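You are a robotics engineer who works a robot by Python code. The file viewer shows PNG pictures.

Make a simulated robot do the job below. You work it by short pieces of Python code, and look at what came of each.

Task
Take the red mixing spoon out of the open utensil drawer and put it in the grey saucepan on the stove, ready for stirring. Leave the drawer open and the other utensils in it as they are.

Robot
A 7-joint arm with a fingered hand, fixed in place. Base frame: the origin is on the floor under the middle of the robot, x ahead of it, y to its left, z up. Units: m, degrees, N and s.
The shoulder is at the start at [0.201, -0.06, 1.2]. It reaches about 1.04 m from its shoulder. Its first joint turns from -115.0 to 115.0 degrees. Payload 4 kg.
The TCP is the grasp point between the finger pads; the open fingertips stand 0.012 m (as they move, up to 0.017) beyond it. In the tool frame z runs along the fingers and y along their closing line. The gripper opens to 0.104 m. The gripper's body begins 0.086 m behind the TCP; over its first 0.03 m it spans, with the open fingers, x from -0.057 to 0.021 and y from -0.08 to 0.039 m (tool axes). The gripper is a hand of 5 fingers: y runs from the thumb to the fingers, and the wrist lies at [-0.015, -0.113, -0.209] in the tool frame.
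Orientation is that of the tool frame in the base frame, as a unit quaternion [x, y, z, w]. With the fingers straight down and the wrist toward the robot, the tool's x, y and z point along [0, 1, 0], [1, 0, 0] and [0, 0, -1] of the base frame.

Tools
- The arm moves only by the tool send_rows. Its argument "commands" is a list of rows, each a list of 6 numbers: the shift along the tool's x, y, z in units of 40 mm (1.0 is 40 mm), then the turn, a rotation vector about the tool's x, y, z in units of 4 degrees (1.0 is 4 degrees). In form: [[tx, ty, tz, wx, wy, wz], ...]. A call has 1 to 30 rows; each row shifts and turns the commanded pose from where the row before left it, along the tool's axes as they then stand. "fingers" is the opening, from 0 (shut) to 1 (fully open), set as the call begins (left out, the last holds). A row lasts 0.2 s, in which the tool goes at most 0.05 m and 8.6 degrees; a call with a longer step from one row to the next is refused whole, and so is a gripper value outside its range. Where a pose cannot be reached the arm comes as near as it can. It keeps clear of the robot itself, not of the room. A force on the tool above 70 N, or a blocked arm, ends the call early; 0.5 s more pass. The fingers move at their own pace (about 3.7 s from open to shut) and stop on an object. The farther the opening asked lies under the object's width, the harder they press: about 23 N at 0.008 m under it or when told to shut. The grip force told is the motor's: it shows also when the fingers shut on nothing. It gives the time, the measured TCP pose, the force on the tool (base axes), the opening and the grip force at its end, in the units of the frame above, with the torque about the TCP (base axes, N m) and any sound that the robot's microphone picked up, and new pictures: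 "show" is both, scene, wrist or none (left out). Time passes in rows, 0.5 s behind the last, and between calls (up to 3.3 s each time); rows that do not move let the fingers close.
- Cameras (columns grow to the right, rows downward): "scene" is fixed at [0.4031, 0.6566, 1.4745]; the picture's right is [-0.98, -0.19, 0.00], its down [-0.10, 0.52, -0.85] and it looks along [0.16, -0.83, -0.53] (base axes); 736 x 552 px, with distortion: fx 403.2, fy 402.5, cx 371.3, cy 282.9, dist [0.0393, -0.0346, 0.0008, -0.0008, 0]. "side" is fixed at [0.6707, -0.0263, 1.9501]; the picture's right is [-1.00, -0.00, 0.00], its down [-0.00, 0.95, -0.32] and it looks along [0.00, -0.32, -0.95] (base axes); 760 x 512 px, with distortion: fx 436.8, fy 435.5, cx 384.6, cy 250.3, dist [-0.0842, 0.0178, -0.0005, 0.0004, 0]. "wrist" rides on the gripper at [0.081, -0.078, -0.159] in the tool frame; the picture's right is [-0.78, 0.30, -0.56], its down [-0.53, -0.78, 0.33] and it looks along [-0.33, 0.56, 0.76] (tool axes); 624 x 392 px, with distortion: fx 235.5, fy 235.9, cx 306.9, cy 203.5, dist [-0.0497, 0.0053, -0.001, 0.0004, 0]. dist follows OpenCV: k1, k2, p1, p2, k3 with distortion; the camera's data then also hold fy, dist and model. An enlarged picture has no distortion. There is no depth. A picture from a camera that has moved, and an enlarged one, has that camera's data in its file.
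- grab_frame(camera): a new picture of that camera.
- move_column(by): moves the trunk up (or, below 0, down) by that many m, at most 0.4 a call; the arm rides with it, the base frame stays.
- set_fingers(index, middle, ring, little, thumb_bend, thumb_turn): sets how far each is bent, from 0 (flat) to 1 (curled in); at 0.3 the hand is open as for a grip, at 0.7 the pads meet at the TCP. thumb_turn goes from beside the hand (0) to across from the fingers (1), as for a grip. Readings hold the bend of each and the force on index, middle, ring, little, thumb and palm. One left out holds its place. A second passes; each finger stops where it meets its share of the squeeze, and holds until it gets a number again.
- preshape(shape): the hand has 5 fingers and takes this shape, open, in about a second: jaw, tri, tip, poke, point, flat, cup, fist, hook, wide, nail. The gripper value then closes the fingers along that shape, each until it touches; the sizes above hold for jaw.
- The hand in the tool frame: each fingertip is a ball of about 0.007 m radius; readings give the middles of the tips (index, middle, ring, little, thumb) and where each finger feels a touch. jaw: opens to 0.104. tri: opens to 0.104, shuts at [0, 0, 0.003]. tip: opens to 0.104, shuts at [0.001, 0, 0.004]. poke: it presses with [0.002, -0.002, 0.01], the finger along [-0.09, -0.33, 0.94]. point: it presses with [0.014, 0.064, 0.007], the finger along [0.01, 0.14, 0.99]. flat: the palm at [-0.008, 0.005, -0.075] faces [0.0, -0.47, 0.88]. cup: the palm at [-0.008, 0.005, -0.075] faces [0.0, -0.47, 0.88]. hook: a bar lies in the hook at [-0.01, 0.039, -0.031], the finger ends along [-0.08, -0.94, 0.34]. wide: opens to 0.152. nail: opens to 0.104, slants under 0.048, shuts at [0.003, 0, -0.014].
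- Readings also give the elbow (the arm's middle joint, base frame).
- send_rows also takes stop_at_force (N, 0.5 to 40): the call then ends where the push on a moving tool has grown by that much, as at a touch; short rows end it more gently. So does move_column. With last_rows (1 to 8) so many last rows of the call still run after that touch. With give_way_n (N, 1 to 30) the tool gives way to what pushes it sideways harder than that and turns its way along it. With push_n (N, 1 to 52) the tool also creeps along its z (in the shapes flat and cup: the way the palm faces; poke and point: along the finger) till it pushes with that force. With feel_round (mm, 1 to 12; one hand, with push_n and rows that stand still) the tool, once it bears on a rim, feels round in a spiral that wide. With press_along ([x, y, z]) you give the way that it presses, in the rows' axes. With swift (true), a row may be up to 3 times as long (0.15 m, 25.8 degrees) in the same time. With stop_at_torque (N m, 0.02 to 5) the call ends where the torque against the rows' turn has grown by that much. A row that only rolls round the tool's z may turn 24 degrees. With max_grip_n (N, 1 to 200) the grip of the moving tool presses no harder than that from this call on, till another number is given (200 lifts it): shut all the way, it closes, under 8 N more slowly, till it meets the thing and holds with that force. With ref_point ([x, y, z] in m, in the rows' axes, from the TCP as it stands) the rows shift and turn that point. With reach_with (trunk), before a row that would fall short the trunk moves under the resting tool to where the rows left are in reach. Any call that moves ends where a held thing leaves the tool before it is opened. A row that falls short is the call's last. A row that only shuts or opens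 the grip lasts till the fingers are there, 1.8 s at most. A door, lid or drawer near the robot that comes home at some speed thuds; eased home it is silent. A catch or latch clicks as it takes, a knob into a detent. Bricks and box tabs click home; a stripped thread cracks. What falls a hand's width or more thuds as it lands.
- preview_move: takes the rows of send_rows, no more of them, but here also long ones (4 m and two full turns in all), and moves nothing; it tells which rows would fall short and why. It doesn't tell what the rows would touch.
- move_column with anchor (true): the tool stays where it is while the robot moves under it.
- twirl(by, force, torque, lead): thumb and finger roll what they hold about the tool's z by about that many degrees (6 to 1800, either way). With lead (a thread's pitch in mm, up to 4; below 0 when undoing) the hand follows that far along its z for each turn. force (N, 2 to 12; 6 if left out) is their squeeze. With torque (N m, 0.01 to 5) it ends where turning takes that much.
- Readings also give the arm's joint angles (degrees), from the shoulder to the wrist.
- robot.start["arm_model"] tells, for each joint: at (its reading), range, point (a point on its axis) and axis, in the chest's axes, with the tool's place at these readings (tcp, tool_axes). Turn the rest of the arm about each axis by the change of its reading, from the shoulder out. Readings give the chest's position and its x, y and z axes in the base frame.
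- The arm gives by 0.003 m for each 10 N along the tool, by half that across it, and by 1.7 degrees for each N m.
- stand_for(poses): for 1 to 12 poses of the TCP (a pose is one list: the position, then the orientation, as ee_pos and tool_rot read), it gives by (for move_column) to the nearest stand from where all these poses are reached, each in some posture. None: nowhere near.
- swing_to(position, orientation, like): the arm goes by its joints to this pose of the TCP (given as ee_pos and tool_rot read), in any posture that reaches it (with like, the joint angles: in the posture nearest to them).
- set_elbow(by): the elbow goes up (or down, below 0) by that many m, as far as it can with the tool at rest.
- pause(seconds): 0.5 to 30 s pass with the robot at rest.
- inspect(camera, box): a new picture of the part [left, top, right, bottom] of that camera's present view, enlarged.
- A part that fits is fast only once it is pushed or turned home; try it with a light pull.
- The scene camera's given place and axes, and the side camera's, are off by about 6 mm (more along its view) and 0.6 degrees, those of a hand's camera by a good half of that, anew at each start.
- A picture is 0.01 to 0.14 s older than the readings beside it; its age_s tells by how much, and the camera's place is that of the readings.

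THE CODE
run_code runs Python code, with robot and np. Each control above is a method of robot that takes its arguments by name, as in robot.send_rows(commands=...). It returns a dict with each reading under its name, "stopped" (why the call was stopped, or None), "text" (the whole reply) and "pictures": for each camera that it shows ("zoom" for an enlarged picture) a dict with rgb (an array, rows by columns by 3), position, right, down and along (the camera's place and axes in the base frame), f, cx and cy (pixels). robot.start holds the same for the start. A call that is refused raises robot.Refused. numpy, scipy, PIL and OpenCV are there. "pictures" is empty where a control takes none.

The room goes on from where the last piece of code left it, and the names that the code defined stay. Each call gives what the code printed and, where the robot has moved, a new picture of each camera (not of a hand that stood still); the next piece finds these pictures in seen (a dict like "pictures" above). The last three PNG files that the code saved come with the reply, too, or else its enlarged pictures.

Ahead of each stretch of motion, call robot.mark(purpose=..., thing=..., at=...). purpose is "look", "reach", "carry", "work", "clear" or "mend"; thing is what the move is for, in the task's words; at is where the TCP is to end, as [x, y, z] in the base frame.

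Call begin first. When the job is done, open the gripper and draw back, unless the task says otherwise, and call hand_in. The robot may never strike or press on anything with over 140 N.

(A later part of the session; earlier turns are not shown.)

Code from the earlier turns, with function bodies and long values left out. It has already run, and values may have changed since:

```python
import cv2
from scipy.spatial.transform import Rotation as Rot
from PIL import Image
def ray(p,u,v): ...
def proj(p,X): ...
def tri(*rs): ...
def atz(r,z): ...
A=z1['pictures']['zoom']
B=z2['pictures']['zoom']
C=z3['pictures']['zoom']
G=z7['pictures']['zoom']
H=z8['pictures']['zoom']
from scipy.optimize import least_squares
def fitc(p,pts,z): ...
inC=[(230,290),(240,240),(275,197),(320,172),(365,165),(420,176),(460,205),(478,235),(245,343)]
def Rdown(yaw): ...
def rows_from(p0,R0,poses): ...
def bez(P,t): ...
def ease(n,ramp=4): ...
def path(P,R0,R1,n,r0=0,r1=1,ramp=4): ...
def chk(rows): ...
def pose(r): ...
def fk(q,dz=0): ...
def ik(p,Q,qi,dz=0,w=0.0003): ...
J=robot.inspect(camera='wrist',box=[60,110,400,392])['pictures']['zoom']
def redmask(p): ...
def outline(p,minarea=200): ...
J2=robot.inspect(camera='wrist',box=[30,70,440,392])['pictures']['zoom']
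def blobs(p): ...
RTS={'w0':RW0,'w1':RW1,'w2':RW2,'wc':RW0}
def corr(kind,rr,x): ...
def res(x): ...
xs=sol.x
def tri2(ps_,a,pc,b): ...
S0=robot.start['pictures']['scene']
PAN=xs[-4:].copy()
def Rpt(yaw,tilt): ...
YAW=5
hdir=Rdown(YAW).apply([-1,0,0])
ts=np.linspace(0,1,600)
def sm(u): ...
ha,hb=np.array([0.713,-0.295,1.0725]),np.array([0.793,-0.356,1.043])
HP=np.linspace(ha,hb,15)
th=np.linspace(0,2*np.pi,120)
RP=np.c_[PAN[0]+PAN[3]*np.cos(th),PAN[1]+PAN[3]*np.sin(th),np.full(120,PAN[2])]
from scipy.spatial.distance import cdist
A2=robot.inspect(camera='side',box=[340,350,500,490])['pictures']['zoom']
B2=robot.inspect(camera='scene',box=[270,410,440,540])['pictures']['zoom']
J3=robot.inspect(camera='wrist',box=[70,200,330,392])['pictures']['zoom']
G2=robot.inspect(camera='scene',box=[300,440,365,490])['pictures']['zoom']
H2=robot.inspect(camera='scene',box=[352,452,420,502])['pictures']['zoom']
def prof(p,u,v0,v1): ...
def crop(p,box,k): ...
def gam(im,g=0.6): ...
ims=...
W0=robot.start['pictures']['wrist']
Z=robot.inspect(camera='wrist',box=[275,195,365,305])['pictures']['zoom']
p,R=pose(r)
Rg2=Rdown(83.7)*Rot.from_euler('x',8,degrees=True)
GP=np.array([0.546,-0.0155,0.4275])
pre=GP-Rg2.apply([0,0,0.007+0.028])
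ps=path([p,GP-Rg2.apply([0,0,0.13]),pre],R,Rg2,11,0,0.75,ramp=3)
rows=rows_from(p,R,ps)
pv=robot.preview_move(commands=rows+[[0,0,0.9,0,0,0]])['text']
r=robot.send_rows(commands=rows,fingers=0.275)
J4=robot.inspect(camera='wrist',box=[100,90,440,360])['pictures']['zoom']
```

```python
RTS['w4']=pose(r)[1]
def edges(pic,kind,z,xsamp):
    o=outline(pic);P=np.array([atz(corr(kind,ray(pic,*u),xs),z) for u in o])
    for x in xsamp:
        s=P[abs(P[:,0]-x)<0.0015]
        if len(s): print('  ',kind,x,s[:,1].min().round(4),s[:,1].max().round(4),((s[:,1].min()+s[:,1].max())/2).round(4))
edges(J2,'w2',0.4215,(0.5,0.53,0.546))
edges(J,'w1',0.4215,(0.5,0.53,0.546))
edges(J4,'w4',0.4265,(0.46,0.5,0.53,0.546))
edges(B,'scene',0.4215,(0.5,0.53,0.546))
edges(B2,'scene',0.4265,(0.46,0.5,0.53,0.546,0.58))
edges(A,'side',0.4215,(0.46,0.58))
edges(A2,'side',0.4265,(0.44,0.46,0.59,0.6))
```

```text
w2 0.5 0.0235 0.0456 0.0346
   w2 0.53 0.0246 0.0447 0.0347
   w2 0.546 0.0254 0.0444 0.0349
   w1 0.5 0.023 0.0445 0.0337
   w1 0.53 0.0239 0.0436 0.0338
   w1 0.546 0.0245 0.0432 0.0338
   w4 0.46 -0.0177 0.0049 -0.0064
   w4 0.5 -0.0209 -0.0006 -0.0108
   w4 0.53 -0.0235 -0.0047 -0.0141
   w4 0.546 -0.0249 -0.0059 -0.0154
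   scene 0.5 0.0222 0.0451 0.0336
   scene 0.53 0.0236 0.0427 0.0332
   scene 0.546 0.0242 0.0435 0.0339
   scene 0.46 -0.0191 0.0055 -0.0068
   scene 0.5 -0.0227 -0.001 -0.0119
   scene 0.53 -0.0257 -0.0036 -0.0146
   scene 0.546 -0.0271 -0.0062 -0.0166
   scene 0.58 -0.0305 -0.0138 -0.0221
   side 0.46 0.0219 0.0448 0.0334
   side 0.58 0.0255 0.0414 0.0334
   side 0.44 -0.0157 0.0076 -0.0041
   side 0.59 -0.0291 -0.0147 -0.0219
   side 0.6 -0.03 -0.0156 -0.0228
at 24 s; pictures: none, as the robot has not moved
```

```python
p,R=pose(r)
mid=np.array([0.546,-0.0160,0.4288])
tgt=mid-Rg2.apply([0,0,0.0035+0.004])
ps=path([p,tgt],R,Rg2,4,0,0.6,ramp=2)
rows=rows_from(p,R,ps);chk(rows)
r=robot.send_rows(commands=rows);print(r['ee_pos'],r['contact_force'],r['finger forces'])
if r['stopped'] is None and max(r['finger forces'])<1:
    r=robot.send_rows(commands=[[0]*6]*5,push_n=3.5);print(r['text'])
M=robot.inspect(camera='wrist',box=[245,190,375,305])['pictures']['zoom']
K4=robot.inspect(camera='scene',box=[310,440,400,505])['pictures']['zoom']
def show_tips(r):
    p,R=pose(r);T=np.array(r['fingertips'])
    for i in (0,1,4):
        t=r.get('touch',[None]*5)[i]
        try: d=np.array(t,float)-T[i]
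        except Exception: d=None
        print(i,'world',p+R.apply(T[i]),'touch rel',d,'F',r['finger forces'][i])
show_tips(r)
```

```text
4 rows, max step 0.009140041713012503 max turn 0.22813888597685558
[0.5453, -0.0154, 0.4371] [0.4, -0.3, 0.6] [0.0, 0.0, 0.1, 0.0, 0.0, 0.0]
t: 26.9
ee_pos: [0.546, -0.0148, 0.4338]
tool_rot: [0.053, 0.996, -0.067, -0.006]
contact_force: [-0.2, 0.2, 4.1]
mean force: [0.11, 0.32, 0.84]
wrist_torque: [0.07, 0.01, 0.0]
finger_gap: 0.0287
grasp_force: 0.0
shape: tri
bend: [0.59, 0.59, 0.95, 0.96, 0.59, 1.0]
finger forces: [3.7, 0.1, 0.0, 0.0, 0.0, 0.1]
fingertips: [[0.0093, 0.0214, 0.0033], [-0.0085, 0.0218, 0.0039], [-0.0249, -0.0066, -0.055], [-0.0361, -0.0079, -0.0607], [-0.0005, -0.0217, 0.0031]]
touch: [[0.0063, 0.0224, 0.0122], -, -, -, -]
joint angles: [41.7, 97.1, 27.3, 112.9, 15.9, -13.1, -139.7]
elbow: [0.5509, -0.3247, 0.9627]
joints allow a turn about the tool's z of: [30.0, -220.0]
trunk travel left (down, up): [-0.585, 0.325]
chest position: [0.2302, 0.0005, 1.05]
chest axes: [[1.0, 0.0, -0.0009], [0.0, 1.0, 0.0006], [0.0009, -0.0006, 1.0]]
0 world [0.5389 0.0068 0.4277] touch rel [-0.003   0.001   0.0089] F 3.7
1 world [0.5567 0.0053 0.427 ] touch rel [nan nan nan] F 0.1
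4 world [ 0.5442 -0.0366  0.4336] touch rel [nan nan nan] F 0.0
at 27 s; pictures: scene, wrist, side, 086_zoom.png, 087_zoom.png
```

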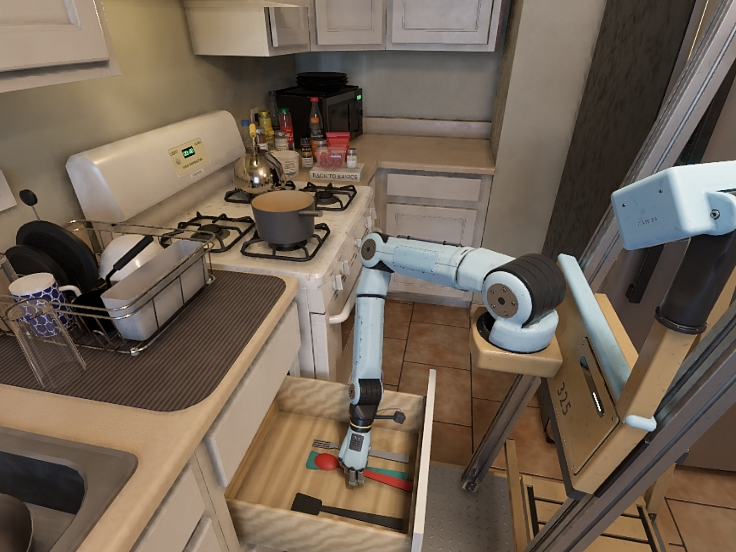

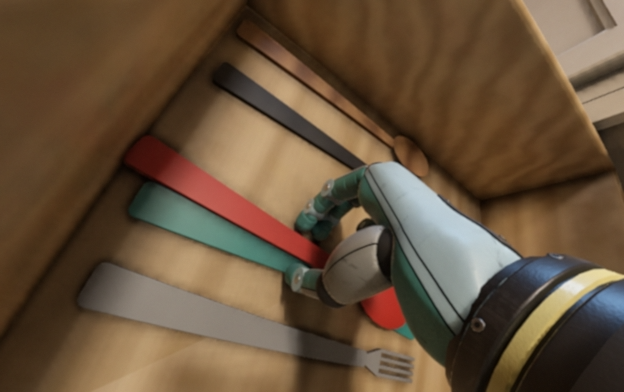

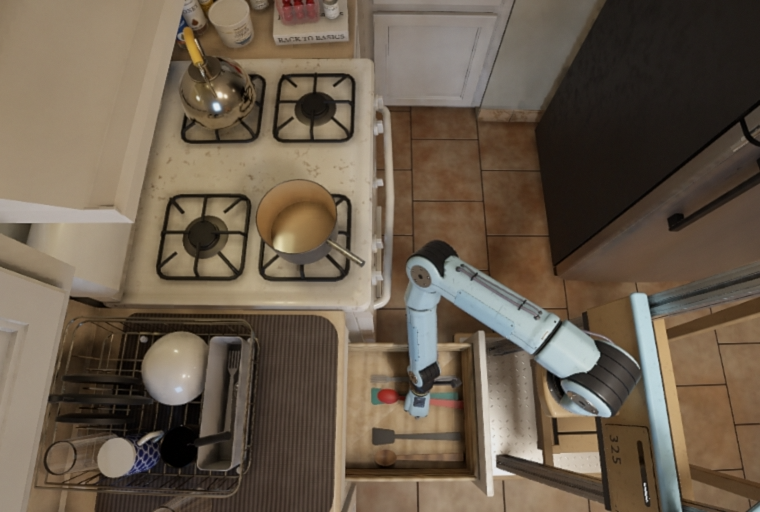

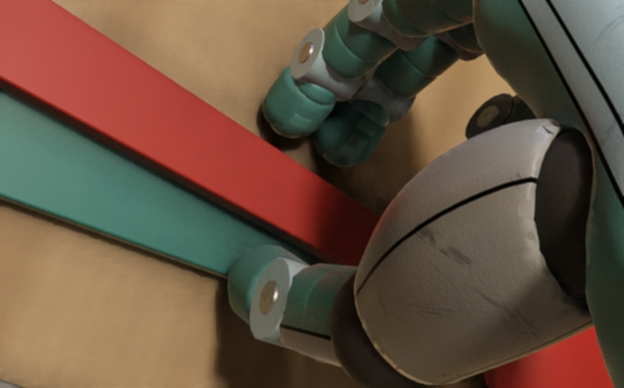

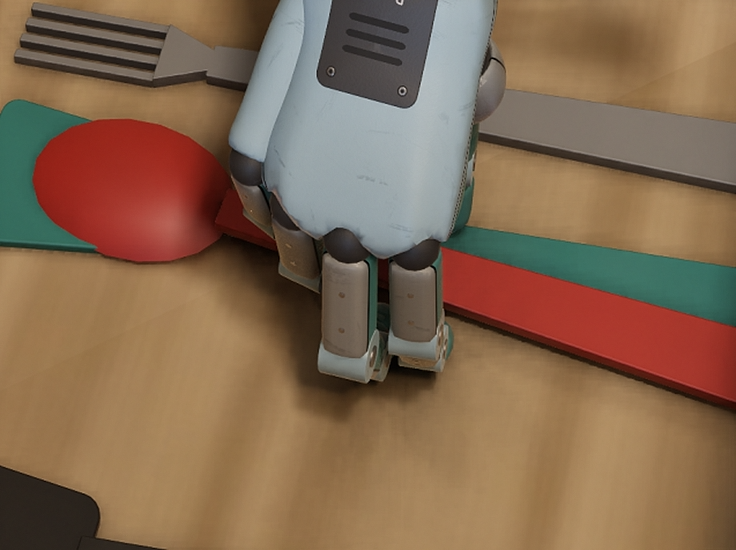

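```python
r=robot.send_rows(commands=[[0]*6]*3,fingers=0,max_grip_n=10,push_n=3);print(r['text'])
show_tips(r)
M=robot.inspect(camera='wrist',box=[245,190,375,305])['pictures']['zoom']
K4=robot.inspect(camera='scene',box=[290,430,420,530])['pictures']['zoom']
b1=robot.inspect(camera='wrist',box=[110,120,430,345])['pictures']['zoom'];print(blobs(b1))
```

```text
t: 29.8
ee_pos: [0.5463, -0.015, 0.4326]
tool_rot: [0.053, 0.996, -0.068, -0.006]
contact_force: [0.4, 0.5, 4.2]
mean force: [0.25, 0.14, 2.35]
wrist_torque: [0.01, -0.01, 0.0]
finger_gap: 0.0125
grasp_force: 9.9
shape: tri
bend: [0.68, 0.68, 1.0, 1.0, 0.62, 1.0]
finger forces: [6.8, 4.4, 0.1, 0.0, 10.9, 0.0]
fingertips: [[0.0092, 0.0099, 0.004], [-0.0093, 0.0101, 0.0038], [-0.0247, -0.0038, -0.0661], [-0.0368, -0.0051, -0.0714], [0.0004, -0.0177, 0.003]]
touch: [[0.0076, 0.0055, 0.0049], [-0.0091, 0.0048, 0.0037], -, -, [0.0003, -0.0136, 0.0028]]
joint angles: [41.6, 97.2, 27.2, 112.7, 15.8, -13.2, -139.6]
elbow: [0.5492, -0.3232, 0.9632]
joints allow a turn about the tool's z of: [30.0, -220.0]
trunk travel left (down, up): [-0.585, 0.325]
chest position: [0.2302, 0.0004, 1.05]
chest axes: [[1.0, 0.0, -0.0009], [0.0, 1.0, 0.0006], [0.0009, -0.0006, 1.0]]
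0 world [ 0.5381 -0.0048  0.4273] touch rel [-0.0016 -0.0044  0.0009] F 6.8
1 world [ 0.5565 -0.0066  0.4274] touch rel [ 0.0002 -0.0053 -0.0001] F 4.4
4 world [ 0.544  -0.0328  0.432 ] touch rel [-0.0001  0.0041 -0.0002] F 10.9
[(15801, array([225.84, 136.34])), (3769, array([509.  , 320.81]))]
at 30 s; pictures: scene, wrist, side, 090_zoom.png, 091_zoom.png, 092_zoom.png
```

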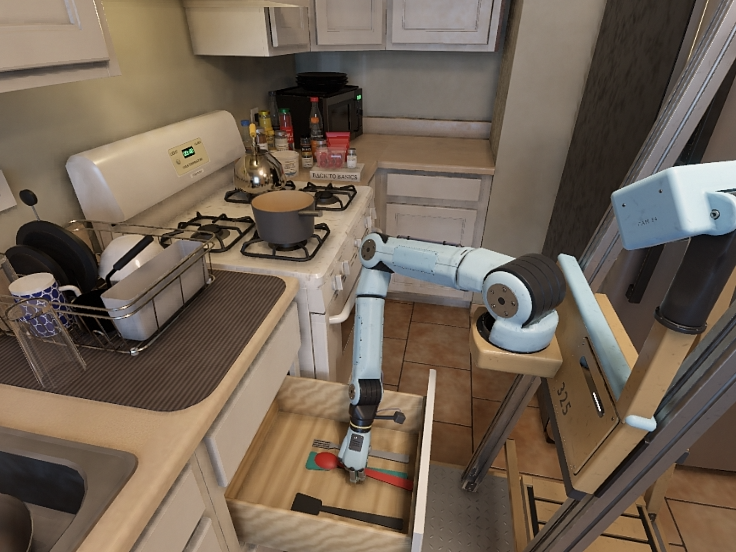

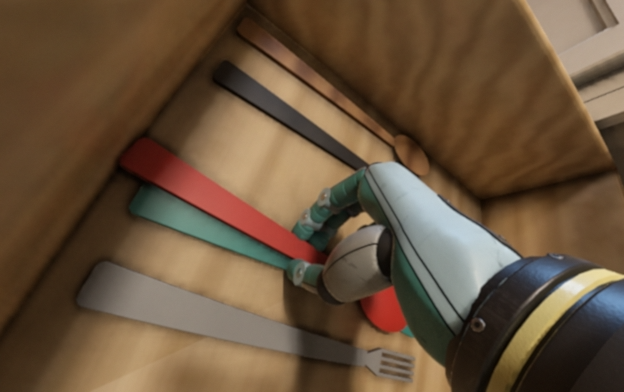

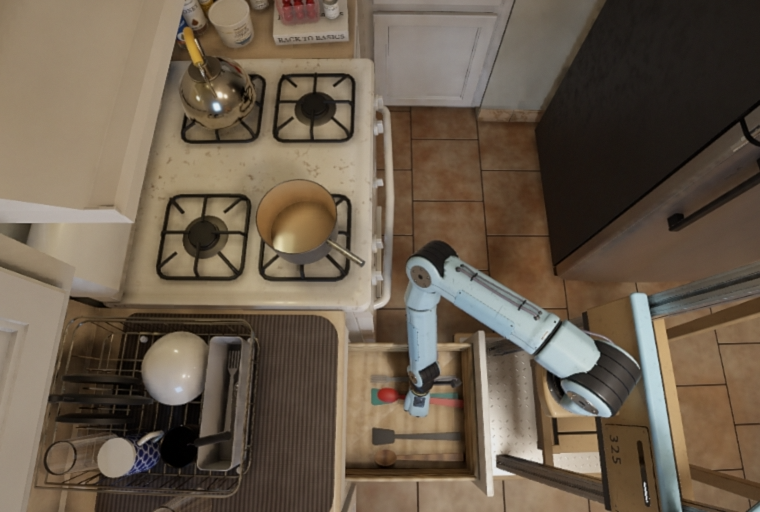

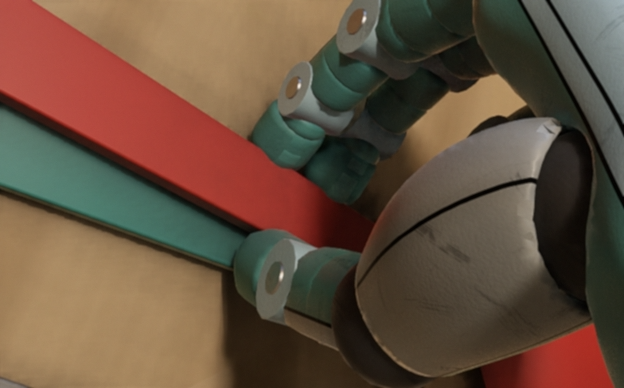

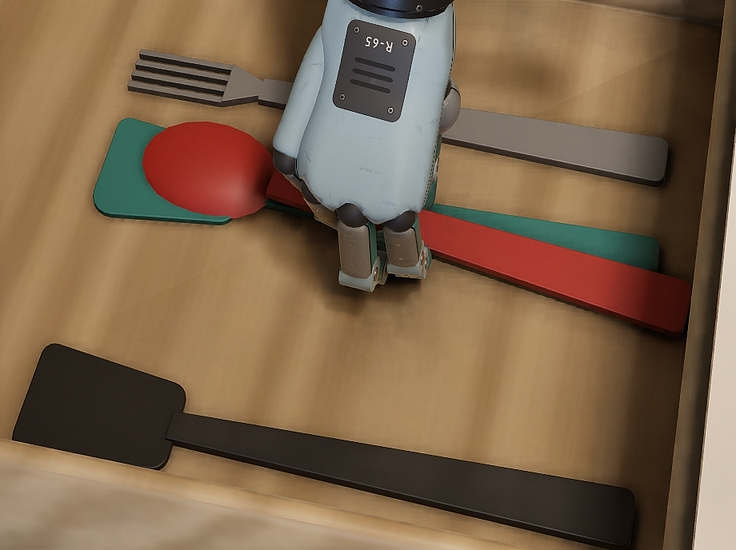

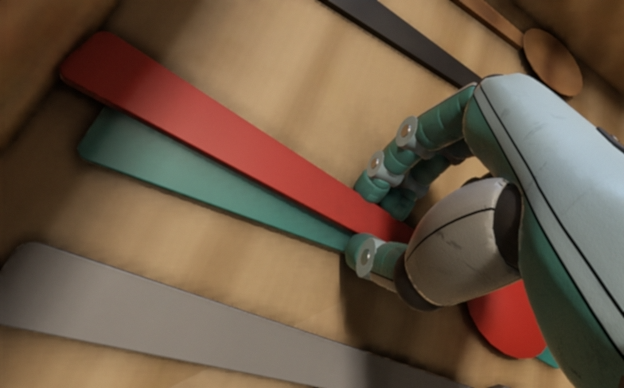

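```python
p,R=pose(r)
tgt=p+[0.02,0,0.04]
robot.mark(purpose='mend',thing='red mixing spoon',at=[float(v) for v in tgt.round(3)])
ps=path([p,p+[0.006,0,0.018],p+[0.018,0,0.028],tgt],R,R,6,ramp=2)
rows=rows_from(p,R,ps);chk(rows)
r=robot.send_rows(commands=rows);print(r['text'])
show_tips(r)
K5=robot.inspect(camera='scene',box=[290,430,420,530])['pictures']['zoom']
L5=robot.inspect(camera='side',box=[360,365,470,445])['pictures']['zoom']
b2=robot.inspect(camera='wrist',box=[110,120,430,345])['pictures']['zoom'];print(blobs(b2))
```

```text
6 rows, max step 0.010212294558405584 max turn 0.0
t: 31.4
ee_pos: [0.5661, -0.0156, 0.4693]
tool_rot: [0.053, 0.996, -0.068, -0.005]
contact_force: [-0.3, 0.7, -0.4]
wrist_torque: [-0.01, -0.03, -0.01]
finger_gap: 0.0122
grasp_force: 10.3
shape: tri
bend: [0.68, 0.68, 1.0, 1.0, 0.62, 1.0]
finger forces: [5.4, 4.0, 0.0, 0.1, 9.6, 0.0]
fingertips: [[0.0092, 0.0099, 0.004], [-0.0093, 0.0101, 0.0038], [-0.0247, -0.0038, -0.0661], [-0.0368, -0.0051, -0.0714], [0.0004, -0.0177, 0.003]]
touch: [[0.0091, 0.005, 0.0038], [-0.0088, 0.0047, 0.0034], -, -, [-0.0001, -0.0137, 0.0037]]
joint angles: [39.7, 91.2, 28.2, 115.6, 17.5, -11.5, -136.9]
elbow: [0.5649, -0.3144, 1.0038]
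joints allow a turn about the tool's z of: [50.0, -210.0]
trunk travel left (down, up): [-0.585, 0.325]
chest position: [0.2303, 0.0004, 1.0499]
chest axes: [[1.0, 0.0, -0.001], [0.0, 1.0, 0.0006], [0.001, -0.0006, 1.0]]
0 world [ 0.5579 -0.0054  0.464 ] touch rel [-0.0001 -0.0049 -0.0002] F 5.4
1 world [ 0.5763 -0.0072  0.4641] touch rel [ 0.0005 -0.0054 -0.0004] F 4.0
4 world [ 0.5638 -0.0334  0.4687] touch rel [-0.0005  0.004   0.0007] F 9.6
[(17349, array([211.98, 129.16])), (3617, array([506.58, 318.41]))]
at 31 s; pictures: scene, wrist, side, 095_zoom.png, 096_zoom.png, 097_zoom.png
```

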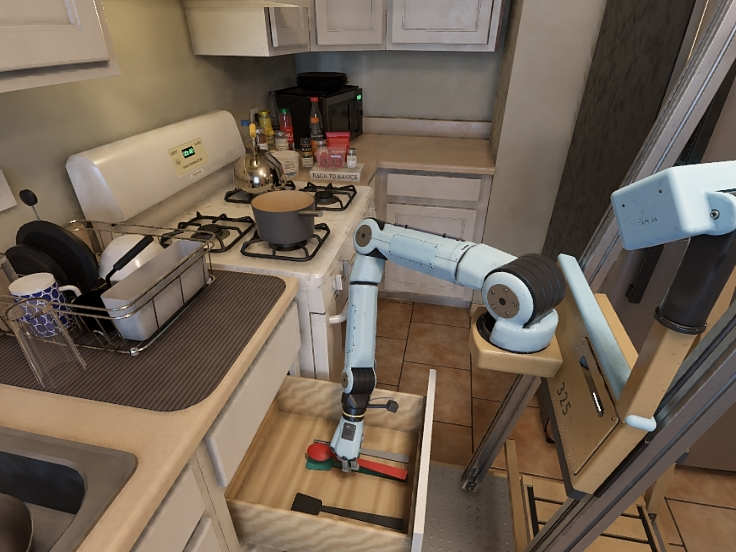

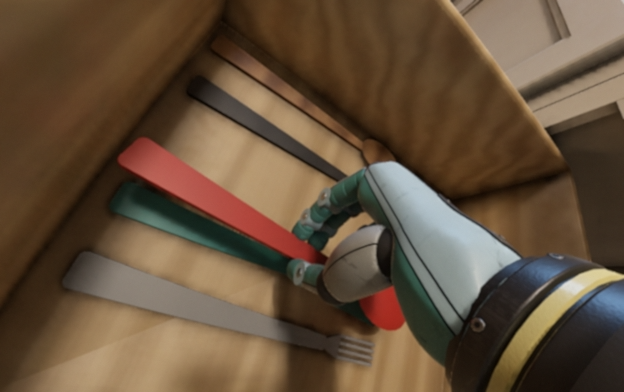

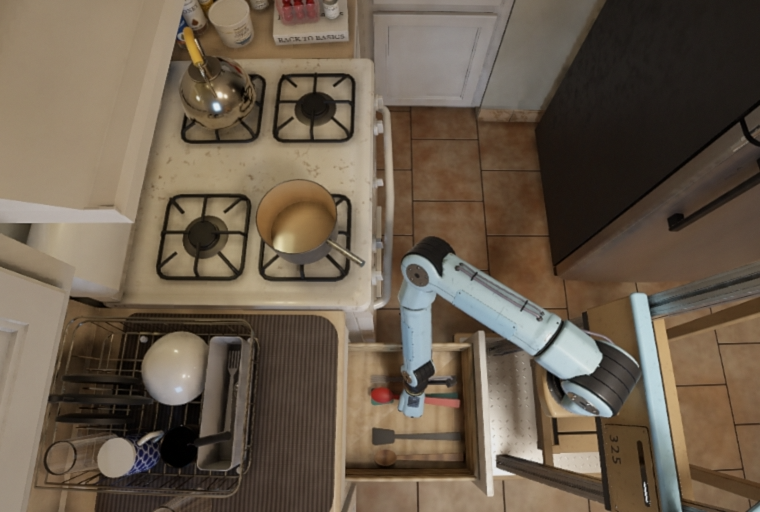

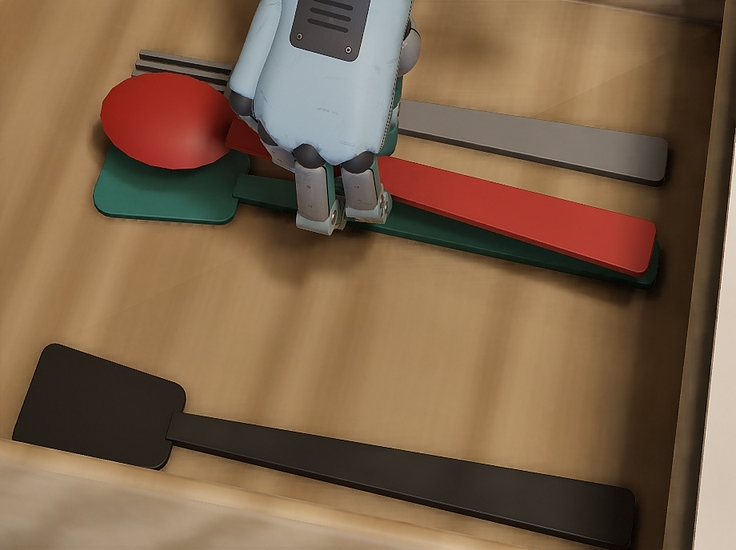

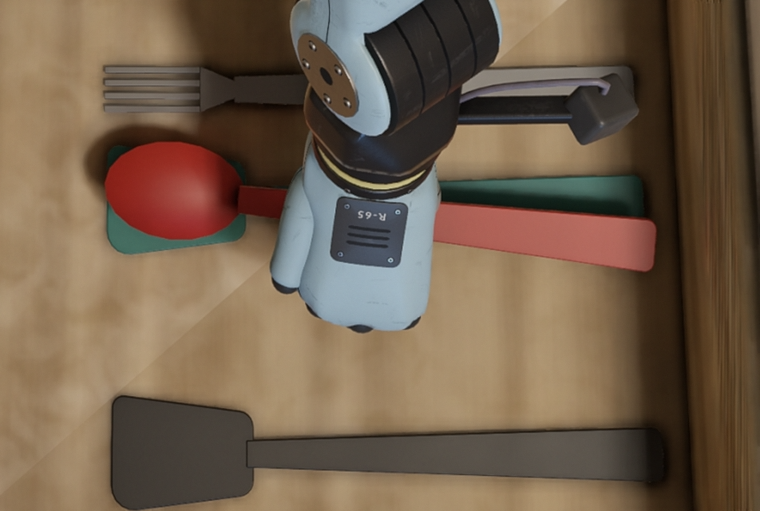

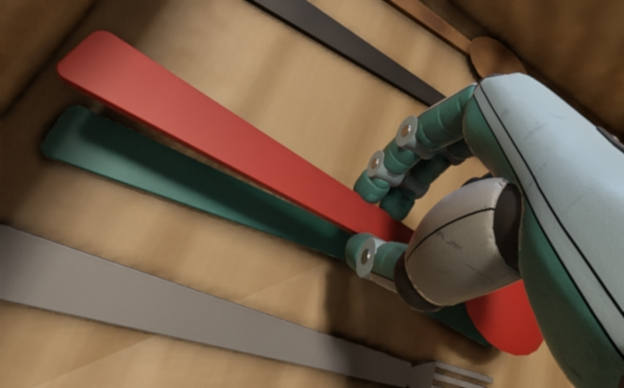

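```python
p,R=pose(r)
tt={}
for n,a,b in [('tip',(105,186),(100,111)),('neck',(239,200),(229,132)),('end',(655,247),(651,250))]:
    X,e=tri2(L5,a,K5,b);tt[n]=R.inv().apply(X-p);print(n,X,e,tt[n])
TIP=tt['tip'];END=tt['end']
Rab=Rpt(YAW,33)
tip_ab=np.r_[PAN[:2],1.07]+0.04*hdir
pab=tip_ab-Rab.apply(TIP);print('above',pab)
CP=[p,[0.578,-0.015,0.75],[0.545,-0.02,1.0],[0.575,-0.07,1.2],[0.80,-0.27,1.26],pab]
X=np.array([bez(CP,t) for t in ts]);s=np.r_[0,np.cumsum(np.linalg.norm(np.diff(X,axis=0),axis=1))]
dR=(Rdown(83.7).inv()*R).as_rotvec()
ps=[]
for e in ease(30,4):
    q=bez(CP,np.interp(e*s[-1],s,ts))
    ps.append((q,Rpt(83.7+(YAW-83.7)*sm((e-0.32)/0.66),33*sm((e-0.6)/0.4))*Rot.from_rotvec(dR*(1-sm((e-0.1)/0.4)))))
rows=rows_from(p,R,ps);chk(rows)
qq=np.array(r['joint angles'])
for i,(q,Q) in enumerate(ps):
    SP=q+Q.apply(np.linspace(TIP,END,30));qq,_,_=ik(q,Q,qq)
    print(i,q.round(3),'tip',SP[0].round(3),'end',SP[-1].round(3),'d_handle %.3f d_rim %.3f'%(cdist(SP,HP).min(),cdist(SP,RP).min()),qq.round(0))
pv=robot.preview_move(commands=rows)['text'];print(pv)
```

```text
tip [ 0.7099 -0.0342  0.4547] [0.0006283475542445357, 0.000628347554244708] [-0.145  -0.0012  0.0145]
neck [ 0.6389 -0.0273  0.4663] [0.00033559522565497875, 0.00033559522565518925] [-0.0737 -0.0035  0.0033]
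end [ 0.4218 -0.0042  0.4672] [0.0004392271912207185, 0.00043922719122045504] [ 0.1447 -0.0036  0.0031]
above [ 0.8585 -0.3401  1.1611]
30 rows, max step 0.038521478926454876 max turn 6.524492319004488
0 [ 0.566 -0.016  0.476] tip [ 0.71  -0.034  0.461] end [ 0.422 -0.004  0.474] d_handle 0.664 d_rim 0.672 [  40.   91.   28.  116.   18.  -11. -137.]
1 [ 0.567 -0.016  0.492] tip [ 0.711 -0.034  0.478] end [ 0.423 -0.004  0.49 ] d_handle 0.649 d_rim 0.658 [  40.   89.   29.  118.   18.  -11. -136.]
2 [ 0.568 -0.016  0.518] tip [ 0.712 -0.034  0.504] end [ 0.423 -0.004  0.516] d_handle 0.626 d_rim 0.635 [  40.   85.   30.  121.   19.  -11. -136.]
3 [ 0.568 -0.016  0.554] tip [ 0.712 -0.034  0.539] end [ 0.424 -0.004  0.552] d_handle 0.593 d_rim 0.604 [  40.   80.   31.  125.   21.  -11. -135.]
4 [ 0.569 -0.016  0.593] tip [ 0.712 -0.035  0.578] end [ 0.424 -0.005  0.59 ] d_handle 0.559 d_rim 0.572 [  40.   75.   32.  129.   23.  -10. -133.]
5 [ 0.569 -0.017  0.631] tip [ 0.713 -0.035  0.616] end [ 0.424 -0.005  0.629] d_handle 0.525 d_rim 0.540 [  41.   69.   34.  132.   24.   -7. -132.]
6 [ 0.569 -0.018  0.67 ] tip [ 0.712 -0.036  0.655] end [ 0.424 -0.006  0.667] d_handle 0.491 d_rim 0.508 [  42.   64.   36.  135.   25.   -4. -131.]
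7 [ 0.569 -0.019  0.708] tip [ 0.712 -0.037  0.693] end [ 0.424 -0.008  0.706] d_handle 0.458 d_rim 0.478 [  44.   58.   37.  137.   27.   -0. -130.]
8 [ 0.569 -0.021  0.747] tip [ 0.713 -0.039  0.732] end [ 0.425 -0.01   0.744] d_handle 0.426 d_rim 0.448 [  45.   51.   40.  139.   28.    4. -128.]
9 [ 0.569 -0.024  0.785] tip [ 0.713 -0.042  0.77 ] end [ 0.425 -0.012  0.782] d_handle 0.394 d_rim 0.420 [  48.   45.   42.  140.   29.   10. -127.]
10 [ 0.571 -0.028  0.823] tip [ 0.714 -0.05   0.809] end [ 0.427 -0.011  0.82 ] d_handle 0.360 d_rim 0.389 [  51.   39.   45.  140.   31.   15. -125.]
11 [ 0.573 -0.033  0.861] tip [ 0.715 -0.063  0.847] end [ 0.43  -0.008  0.859] d_handle 0.324 d_rim 0.356 [  56.   33.   49.  141.   34.   20. -123.]
12 [ 0.576 -0.039  0.899] tip [ 0.716 -0.078  0.885] end [ 0.435 -0.005  0.896] d_handle 0.287 d_rim 0.323 [  61.   26.   52.  140.   38.   26. -121.]
13 [ 0.581 -0.046  0.937] tip [ 0.717 -0.096  0.922] end [ 0.443 -0.002  0.934] d_handle 0.249 d_rim 0.290 [  66.   19.   55.  139.   42.   32. -120.]
14 [ 0.587 -0.056  0.974] tip [ 0.719 -0.116  0.959] end [0.454 0.    0.971] d_handle 0.212 d_rim 0.257 [  70.   12.   56.  138.   46.   39. -118.]
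15 [ 0.596 -0.067  1.009] tip [ 0.722 -0.139  0.995] end [0.468 0.001 1.006] d_handle 0.175 d_rim 0.226 [  72.    5.   55.  135.   48.   45. -114.]
16 [ 0.607 -0.08   1.044] tip [ 0.725 -0.164  1.029] end [ 0.486 -0.001  1.041] d_handle 0.139 d_rim 0.196 [  74.    0.   53.  132.   49.   50. -109.]
17 [ 0.62  -0.096  1.076] tip [ 0.73 -0.19  1.06] end [ 0.507 -0.005  1.075] d_handle 0.107 d_rim 0.169 [  75.   -2.   52.  128.   49.   53. -103.]
18 [ 0.636 -0.113  1.106] tip [ 0.736 -0.218  1.085] end [ 0.533 -0.012  1.111] d_handle 0.081 d_rim 0.146 [ 76.  -1.  51. 122.  46.  56. -93.]
19 [ 0.655 -0.134  1.133] tip [ 0.743 -0.246  1.104] end [ 0.563 -0.023  1.145] d_handle 0.066 d_rim 0.125 [ 76.   1.  51. 116.  42.  57. -83.]
20 [ 0.677 -0.156  1.156] tip [ 0.752 -0.275  1.119] end [ 0.596 -0.038  1.176] d_handle 0.064 d_rim 0.108 [ 75.   5.  50. 110.  37.  59. -73.]
21 [ 0.701 -0.18   1.175] tip [ 0.763 -0.303  1.128] end [ 0.632 -0.056  1.204] d_handle 0.070 d_rim 0.094 [ 72.  10.  48. 103.  33.  60. -63.]
22 [ 0.726 -0.205  1.188] tip [ 0.776 -0.33   1.133] end [ 0.669 -0.078  1.227] d_handle 0.079 d_rim 0.084 [ 69.  15.  46.  96.  30.  61. -55.]
23 [ 0.753 -0.232  1.197] tip [ 0.791 -0.356  1.132] end [ 0.707 -0.103  1.246] d_handle 0.086 d_rim 0.079 [ 66.  20.  43.  89.  28.  63. -47.]
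24 [ 0.78  -0.259  1.201] tip [ 0.808 -0.382  1.127] end [ 0.745 -0.13   1.257] d_handle 0.090 d_rim 0.079 [ 63.  25.  41.  82.  27.  64. -41.]
25 [ 0.807 -0.286  1.198] tip [ 0.827 -0.406  1.117] end [ 0.781 -0.159  1.262] d_handle 0.095 d_rim 0.083 [ 60.  31.  39.  75.  26.  65. -37.]
26 [ 0.831 -0.31   1.188] tip [ 0.844 -0.427  1.102] end [ 0.812 -0.185  1.258] d_handle 0.100 d_rim 0.083 [ 58.  35.  37.  69.  25.  66. -34.]
27 [ 0.847 -0.327  1.176] tip [ 0.856 -0.442  1.087] end [ 0.832 -0.203  1.25 ] d_handle 0.103 d_rim 0.070 [ 57.  39.  36.  65.  25.  66. -32.]
28 [ 0.855 -0.336  1.166] tip [ 0.864 -0.45   1.075] end [ 0.841 -0.214  1.242] d_handle 0.104 d_rim 0.059 [ 56.  41.  36.  63.  24.  67. -32.]
29 [ 0.858 -0.34   1.161] tip [ 0.867 -0.454  1.07 ] end [ 0.844 -0.218  1.237] d_handle 0.104 d_rim 0.054 [ 56.  42.  36.  62.  24.  67. -32.]
every row is in reach
fingertips at the last pose, as now bent (base frame): [[0.866, -0.328, 1.166], [0.867, -0.343, 1.157], [0.857, -0.395, 1.207], [0.857, -0.408, 1.205], [0.839, -0.338, 1.162]]
at 31 s; pictures: scene, wrist, side
```

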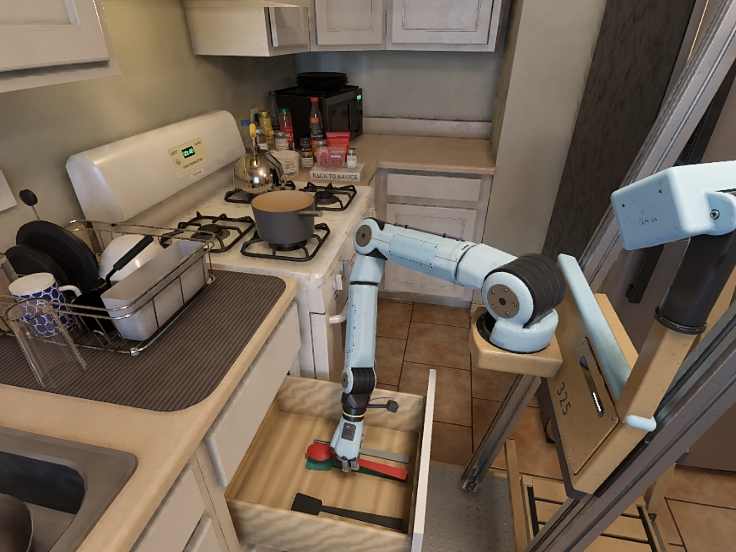

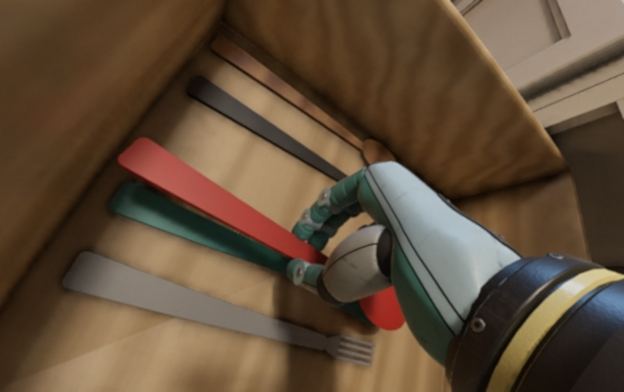

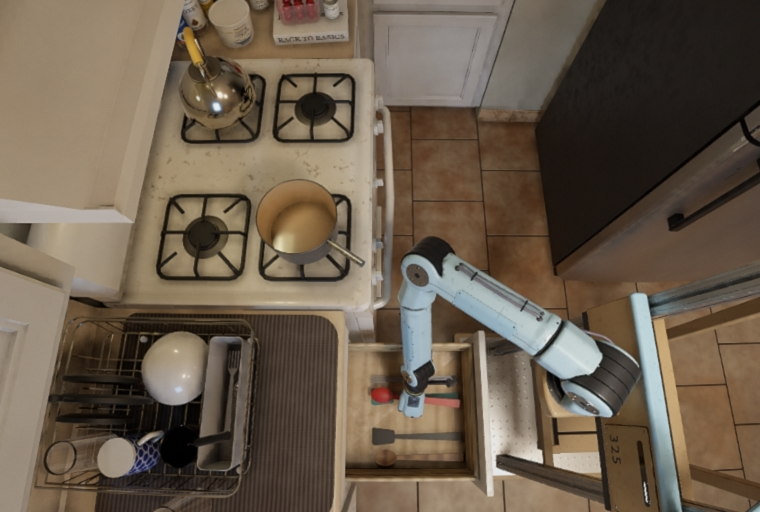

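```python
robot.mark(purpose='carry',thing='red mixing spoon',at=[0.861,-0.366,1.043])
r=robot.send_rows(commands=rows,show='both');print(r['text'])
show_tips(r)
N1=robot.inspect(camera='scene',box=[215,120,365,260])['pictures']['zoom']
N2=robot.inspect(camera='side',box=[220,160,380,300])['pictures']['zoom']
N3=robot.inspect(camera='wrist',box=[110,120,430,345])['pictures']['zoom'];print(blobs(N3))
```

```text
t: 38.8
ee_pos: [0.8568, -0.3385, 1.1652]
tool_rot: [0.651, 0.705, 0.189, -0.207]
contact_force: [-0.4, -0.7, 0.0]
wrist_torque: [-0.03, 0.01, -0.01]
finger_gap: 0.0123
grasp_force: 10.0
shape: tri
bend: [0.68, 0.68, 1.0, 1.0, 0.62, 1.0]
finger forces: [5.5, 4.1, 0.0, 0.1, 9.6, 0.0]
fingertips: [[0.0081, 0.0096, 0.0039], [-0.0093, 0.0101, 0.0038], [-0.0247, -0.0038, -0.0661], [-0.0368, -0.0051, -0.0714], [0.0011, -0.0185, 0.0032]]
touch: [[0.0077, 0.0053, 0.0038], [-0.0086, 0.0045, 0.0042], -, -, [0.0009, -0.0131, 0.0028]]
joint angles: [57.4, 41.4, 37.8, 63.2, 22.6, 66.0, -30.8]
elbow: [0.4125, -0.3036, 1.3461]
joints allow a turn about the tool's z of: [110.0, -60.0]
trunk travel left (down, up): [-0.585, 0.325]
chest position: [0.2303, 0.0001, 1.0499]
chest axes: [[1.0, 0.0, -0.001], [0.0, 1.0, 0.001], [0.001, -0.001, 1.0]]
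0 world [ 0.8657 -0.3288  1.1662] touch rel [-0.0004 -0.0043 -0.0001] F 5.5
1 world [ 0.8673 -0.3435  1.157 ] touch rel [ 0.0007 -0.0056  0.0004] F 4.1
4 world [ 0.8381 -0.3373  1.1632] touch rel [-0.0002  0.0054 -0.0004] F 9.6
[(6979, array([227.67, 147.25])), (3013, array([509.24, 322.52]))]
at 39 s; pictures: scene, wrist, side, 102_zoom.png, 103_zoom.png, 104_zoom.png
```

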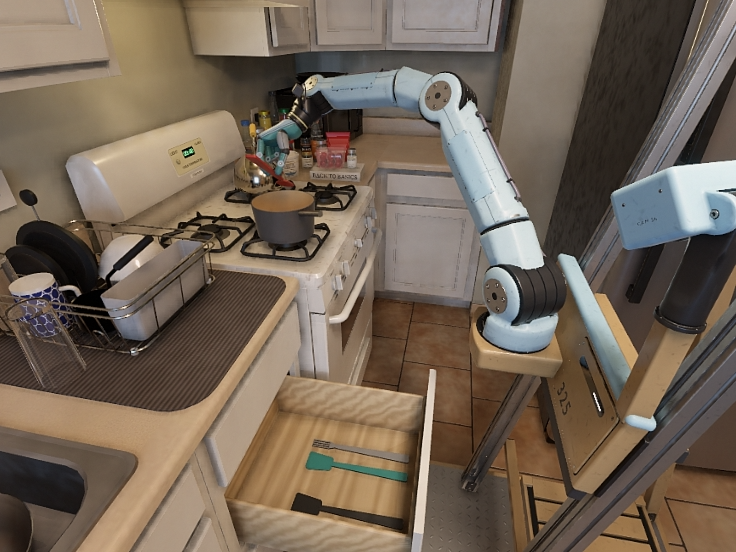

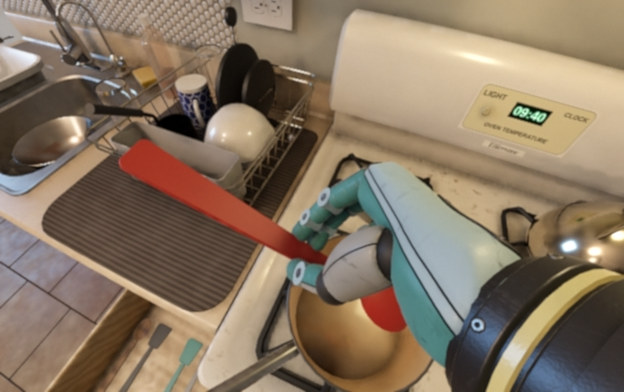

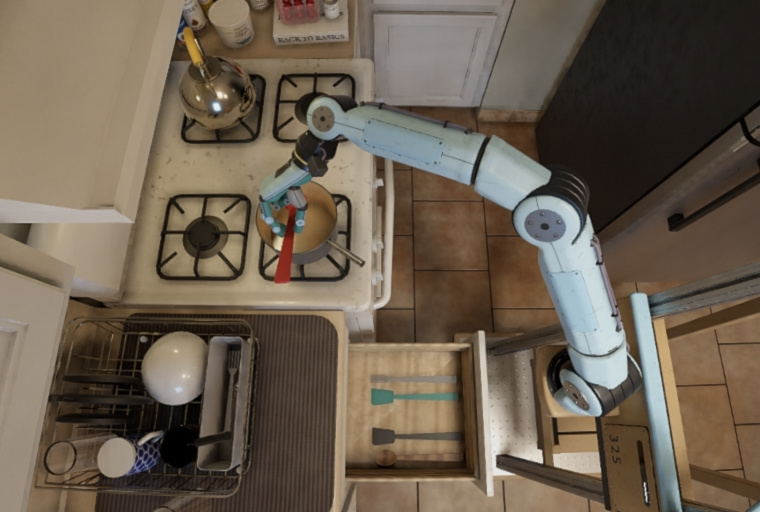

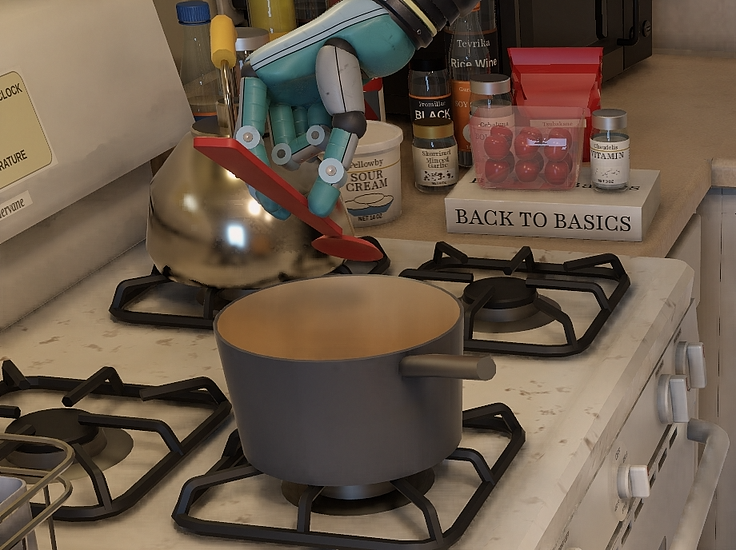

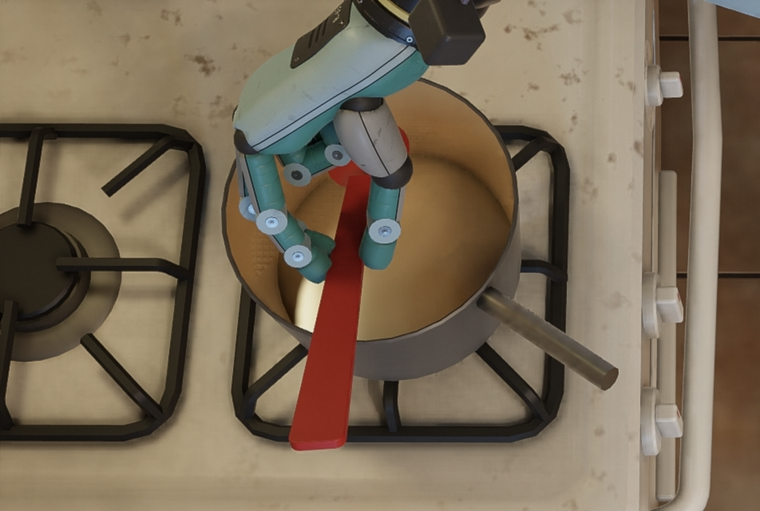

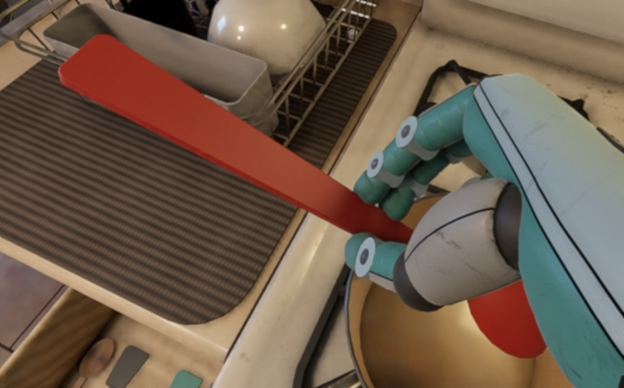

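```python
p,R=pose(r);RTS['w5']=R
X,e=tri2(N2,(317,441),N1,(212,138));print('end by cameras',X,e,'by hand',p+R.apply(END))
X,e=tri2(N2,(376,254),N1,(320,203));print('thumb by cameras',X,e)
Wp=robot.inspect(camera='wrist',box=[200,210,480,392])['pictures']['zoom']
def projw(pic,kind,X):
    Rt=RTS[kind];o=np.array(pic['position']);Rc=Rot.from_rotvec(Rt.apply(xs[15:18]))
    return proj(pic,o+Rc.inv().apply(np.atleast_2d(X)-o-Rt.apply(xs[12:15])))
im=cv2.resize(Wp['rgb'],None,fx=2,fy=2,interpolation=cv2.INTER_CUBIC)
FL=np.c_[PAN[0]+0.0805*np.cos(th),PAN[1]+0.0805*np.sin(th),np.full(120,0.958)]
for P_,c in ((RP[::2],(0,255,0)),(FL[::3],(0,255,255)),(np.array([ha,p+R.apply(TIP)]),(255,0,255))):
    for u in projw(Wp,'w5',P_): cv2.circle(im,(int(2*u[0]+.5),int(2*u[1]+.5)),2,c,-1)
Image.fromarray(im).save('ov.png')
for z in (0.95,0.955,0.96,0.965):
    P=np.array([atz(corr('side',ray(C,*q),xs),z) for q in inC]);print(z,least_squares(lambda c:np.linalg.norm(P[:,:2]-c[:2],axis=1)-c[2],[0.85,-0.4,0.08]).x)
print(PAN)
```

```text
end by cameras [ 0.8423 -0.2136  1.2358] [0.0008110210465106337, 0.0008110210465105047] by hand [ 0.8435 -0.2156  1.2405]
thumb by cameras [ 0.8354 -0.337   1.1626] [7.812592236195973e-05, 7.812592236198203e-05]
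0.95 [ 0.8653 -0.4163  0.0807]
0.955 [ 0.8644 -0.4143  0.0803]
0.96 [ 0.8634 -0.4124  0.0799]
0.965 [ 0.8624 -0.4104  0.0795]
[ 0.8637 -0.4137  1.0539  0.0915]
at 39 s; pictures: ov.png
```

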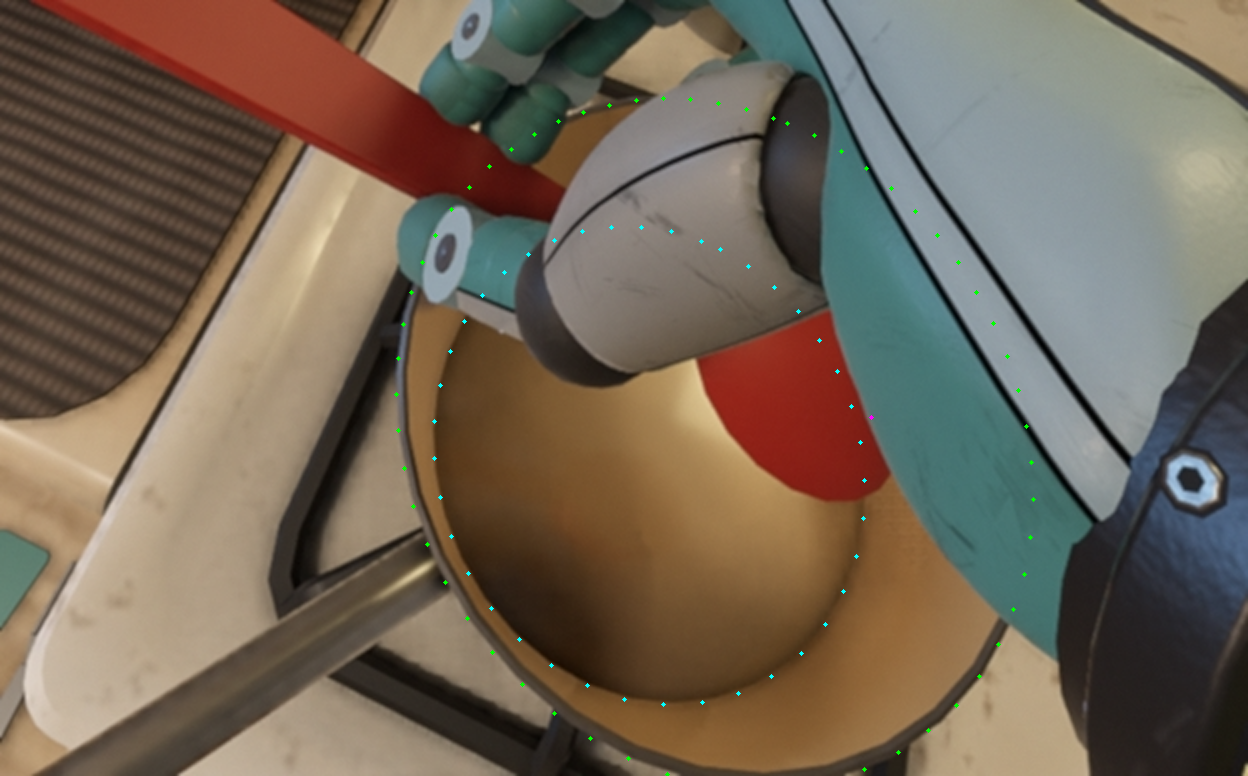

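```python
Rf=Rpt(YAW,31)
tip_f=np.r_[PAN[:2],0.956]+0.071*hdir
pf=tip_f-Rf.apply([TIP[0],-0.003,TIP[2]]);print('rest',pf)
robot.mark(purpose='carry',thing='red mixing spoon',at=[float(v) for v in pf.round(3)])
tgt=pf+[0,0,0.006]
ps=path([p,tgt+[0,0.008,0.05],tgt],R,Rf,9,ramp=3)
rows=rows_from(p,R,ps);chk(rows)
r=robot.send_rows(commands=rows);print(r['ee_pos'],r['tool_rot'],r['contact_force'],r['wrist_torque'],r['finger forces'],r['stopped'])
p,R=pose(r)
if r['stopped'] is None and r['contact_force'][2]<1.2:
    d=pf+[0,0,-0.005]-p;n=int(np.ceil(np.linalg.norm(d)/0.0014))
    rows=rows_from(p,R,[(p+d*(i+1)/n,R) for i in range(n)])
    r=robot.send_rows(commands=rows,stop_at_force=1.5)
print(r['text']);show_tips(r)
N1=robot.inspect(camera='scene',box=[225,150,345,255])['pictures']['zoom']
N2=robot.inspect(camera='side',box=[220,170,380,310])['pictures']['zoom']
N3=robot.inspect(camera='wrist',box=[110,120,470,392])['pictures']['zoom']
```

```text
rest [ 0.8627 -0.3677  1.0431]
9 rows, max step 0.01874802525978361 max turn 0.2536891845993824
[0.8625, -0.3686, 1.0495] [0.65, 0.712, 0.181, -0.197] [-0.2, 0.7, -0.2] [-0.04, 0.0, 0.03] [6.0, 3.9, 0.0, 0.0, 10.0, 0.1] None
t: 43.5
ee_pos: [0.863, -0.3686, 1.0402]
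tool_rot: [0.65, 0.711, 0.18, -0.198]
contact_force: [-0.4, 0.2, 1.0]
wrist_torque: [0.03, 0.01, -0.02]
finger_gap: 0.0128
grasp_force: 10.2
shape: tri
bend: [0.69, 0.68, 1.0, 1.0, 0.62, 1.0]
finger forces: [5.9, 4.2, 0.0, 0.0, 9.9, 0.1]
fingertips: [[0.0076, 0.0101, 0.0029], [-0.0093, 0.0101, 0.0038], [-0.0247, -0.0038, -0.0661], [-0.0368, -0.0051, -0.0714], [0.001, -0.0181, 0.0026]]
touch: [[0.0081, 0.0041, 0.0031], [-0.0077, 0.0042, 0.0042], -, -, [0.0007, -0.0134, 0.003]]
joint angles: [58.7, 49.2, 36.9, 68.8, 21.6, 56.7, -40.6]
elbow: [0.4263, -0.338, 1.3031]
joints allow a turn about the tool's z of: [130.0, -60.0]
trunk travel left (down, up): [-0.585, 0.325]
chest position: [0.2303, 0.0, 1.0499]
chest axes: [[1.0, 0.0, -0.001], [0.0, 1.0, 0.0011], [0.001, -0.0011, 1.0]]
stopped in row 9: the force on the tool changed by as much as was asked; the commanded pose now lies on the row's line, as far along as the tool got
0 world [ 0.8723 -0.3597  1.0416] touch rel [ 0.0005 -0.006   0.0002] F 5.9
1 world [ 0.8736 -0.3737  1.0321] touch rel [ 0.0016 -0.0059  0.0004] F 4.2
4 world [ 0.8448 -0.368   1.0385] touch rel [-0.0003  0.0047  0.0004] F 9.9
at 44 s; pictures: scene, wrist, side, 109_zoom.png, 110_zoom.png, 111_zoom.png
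```

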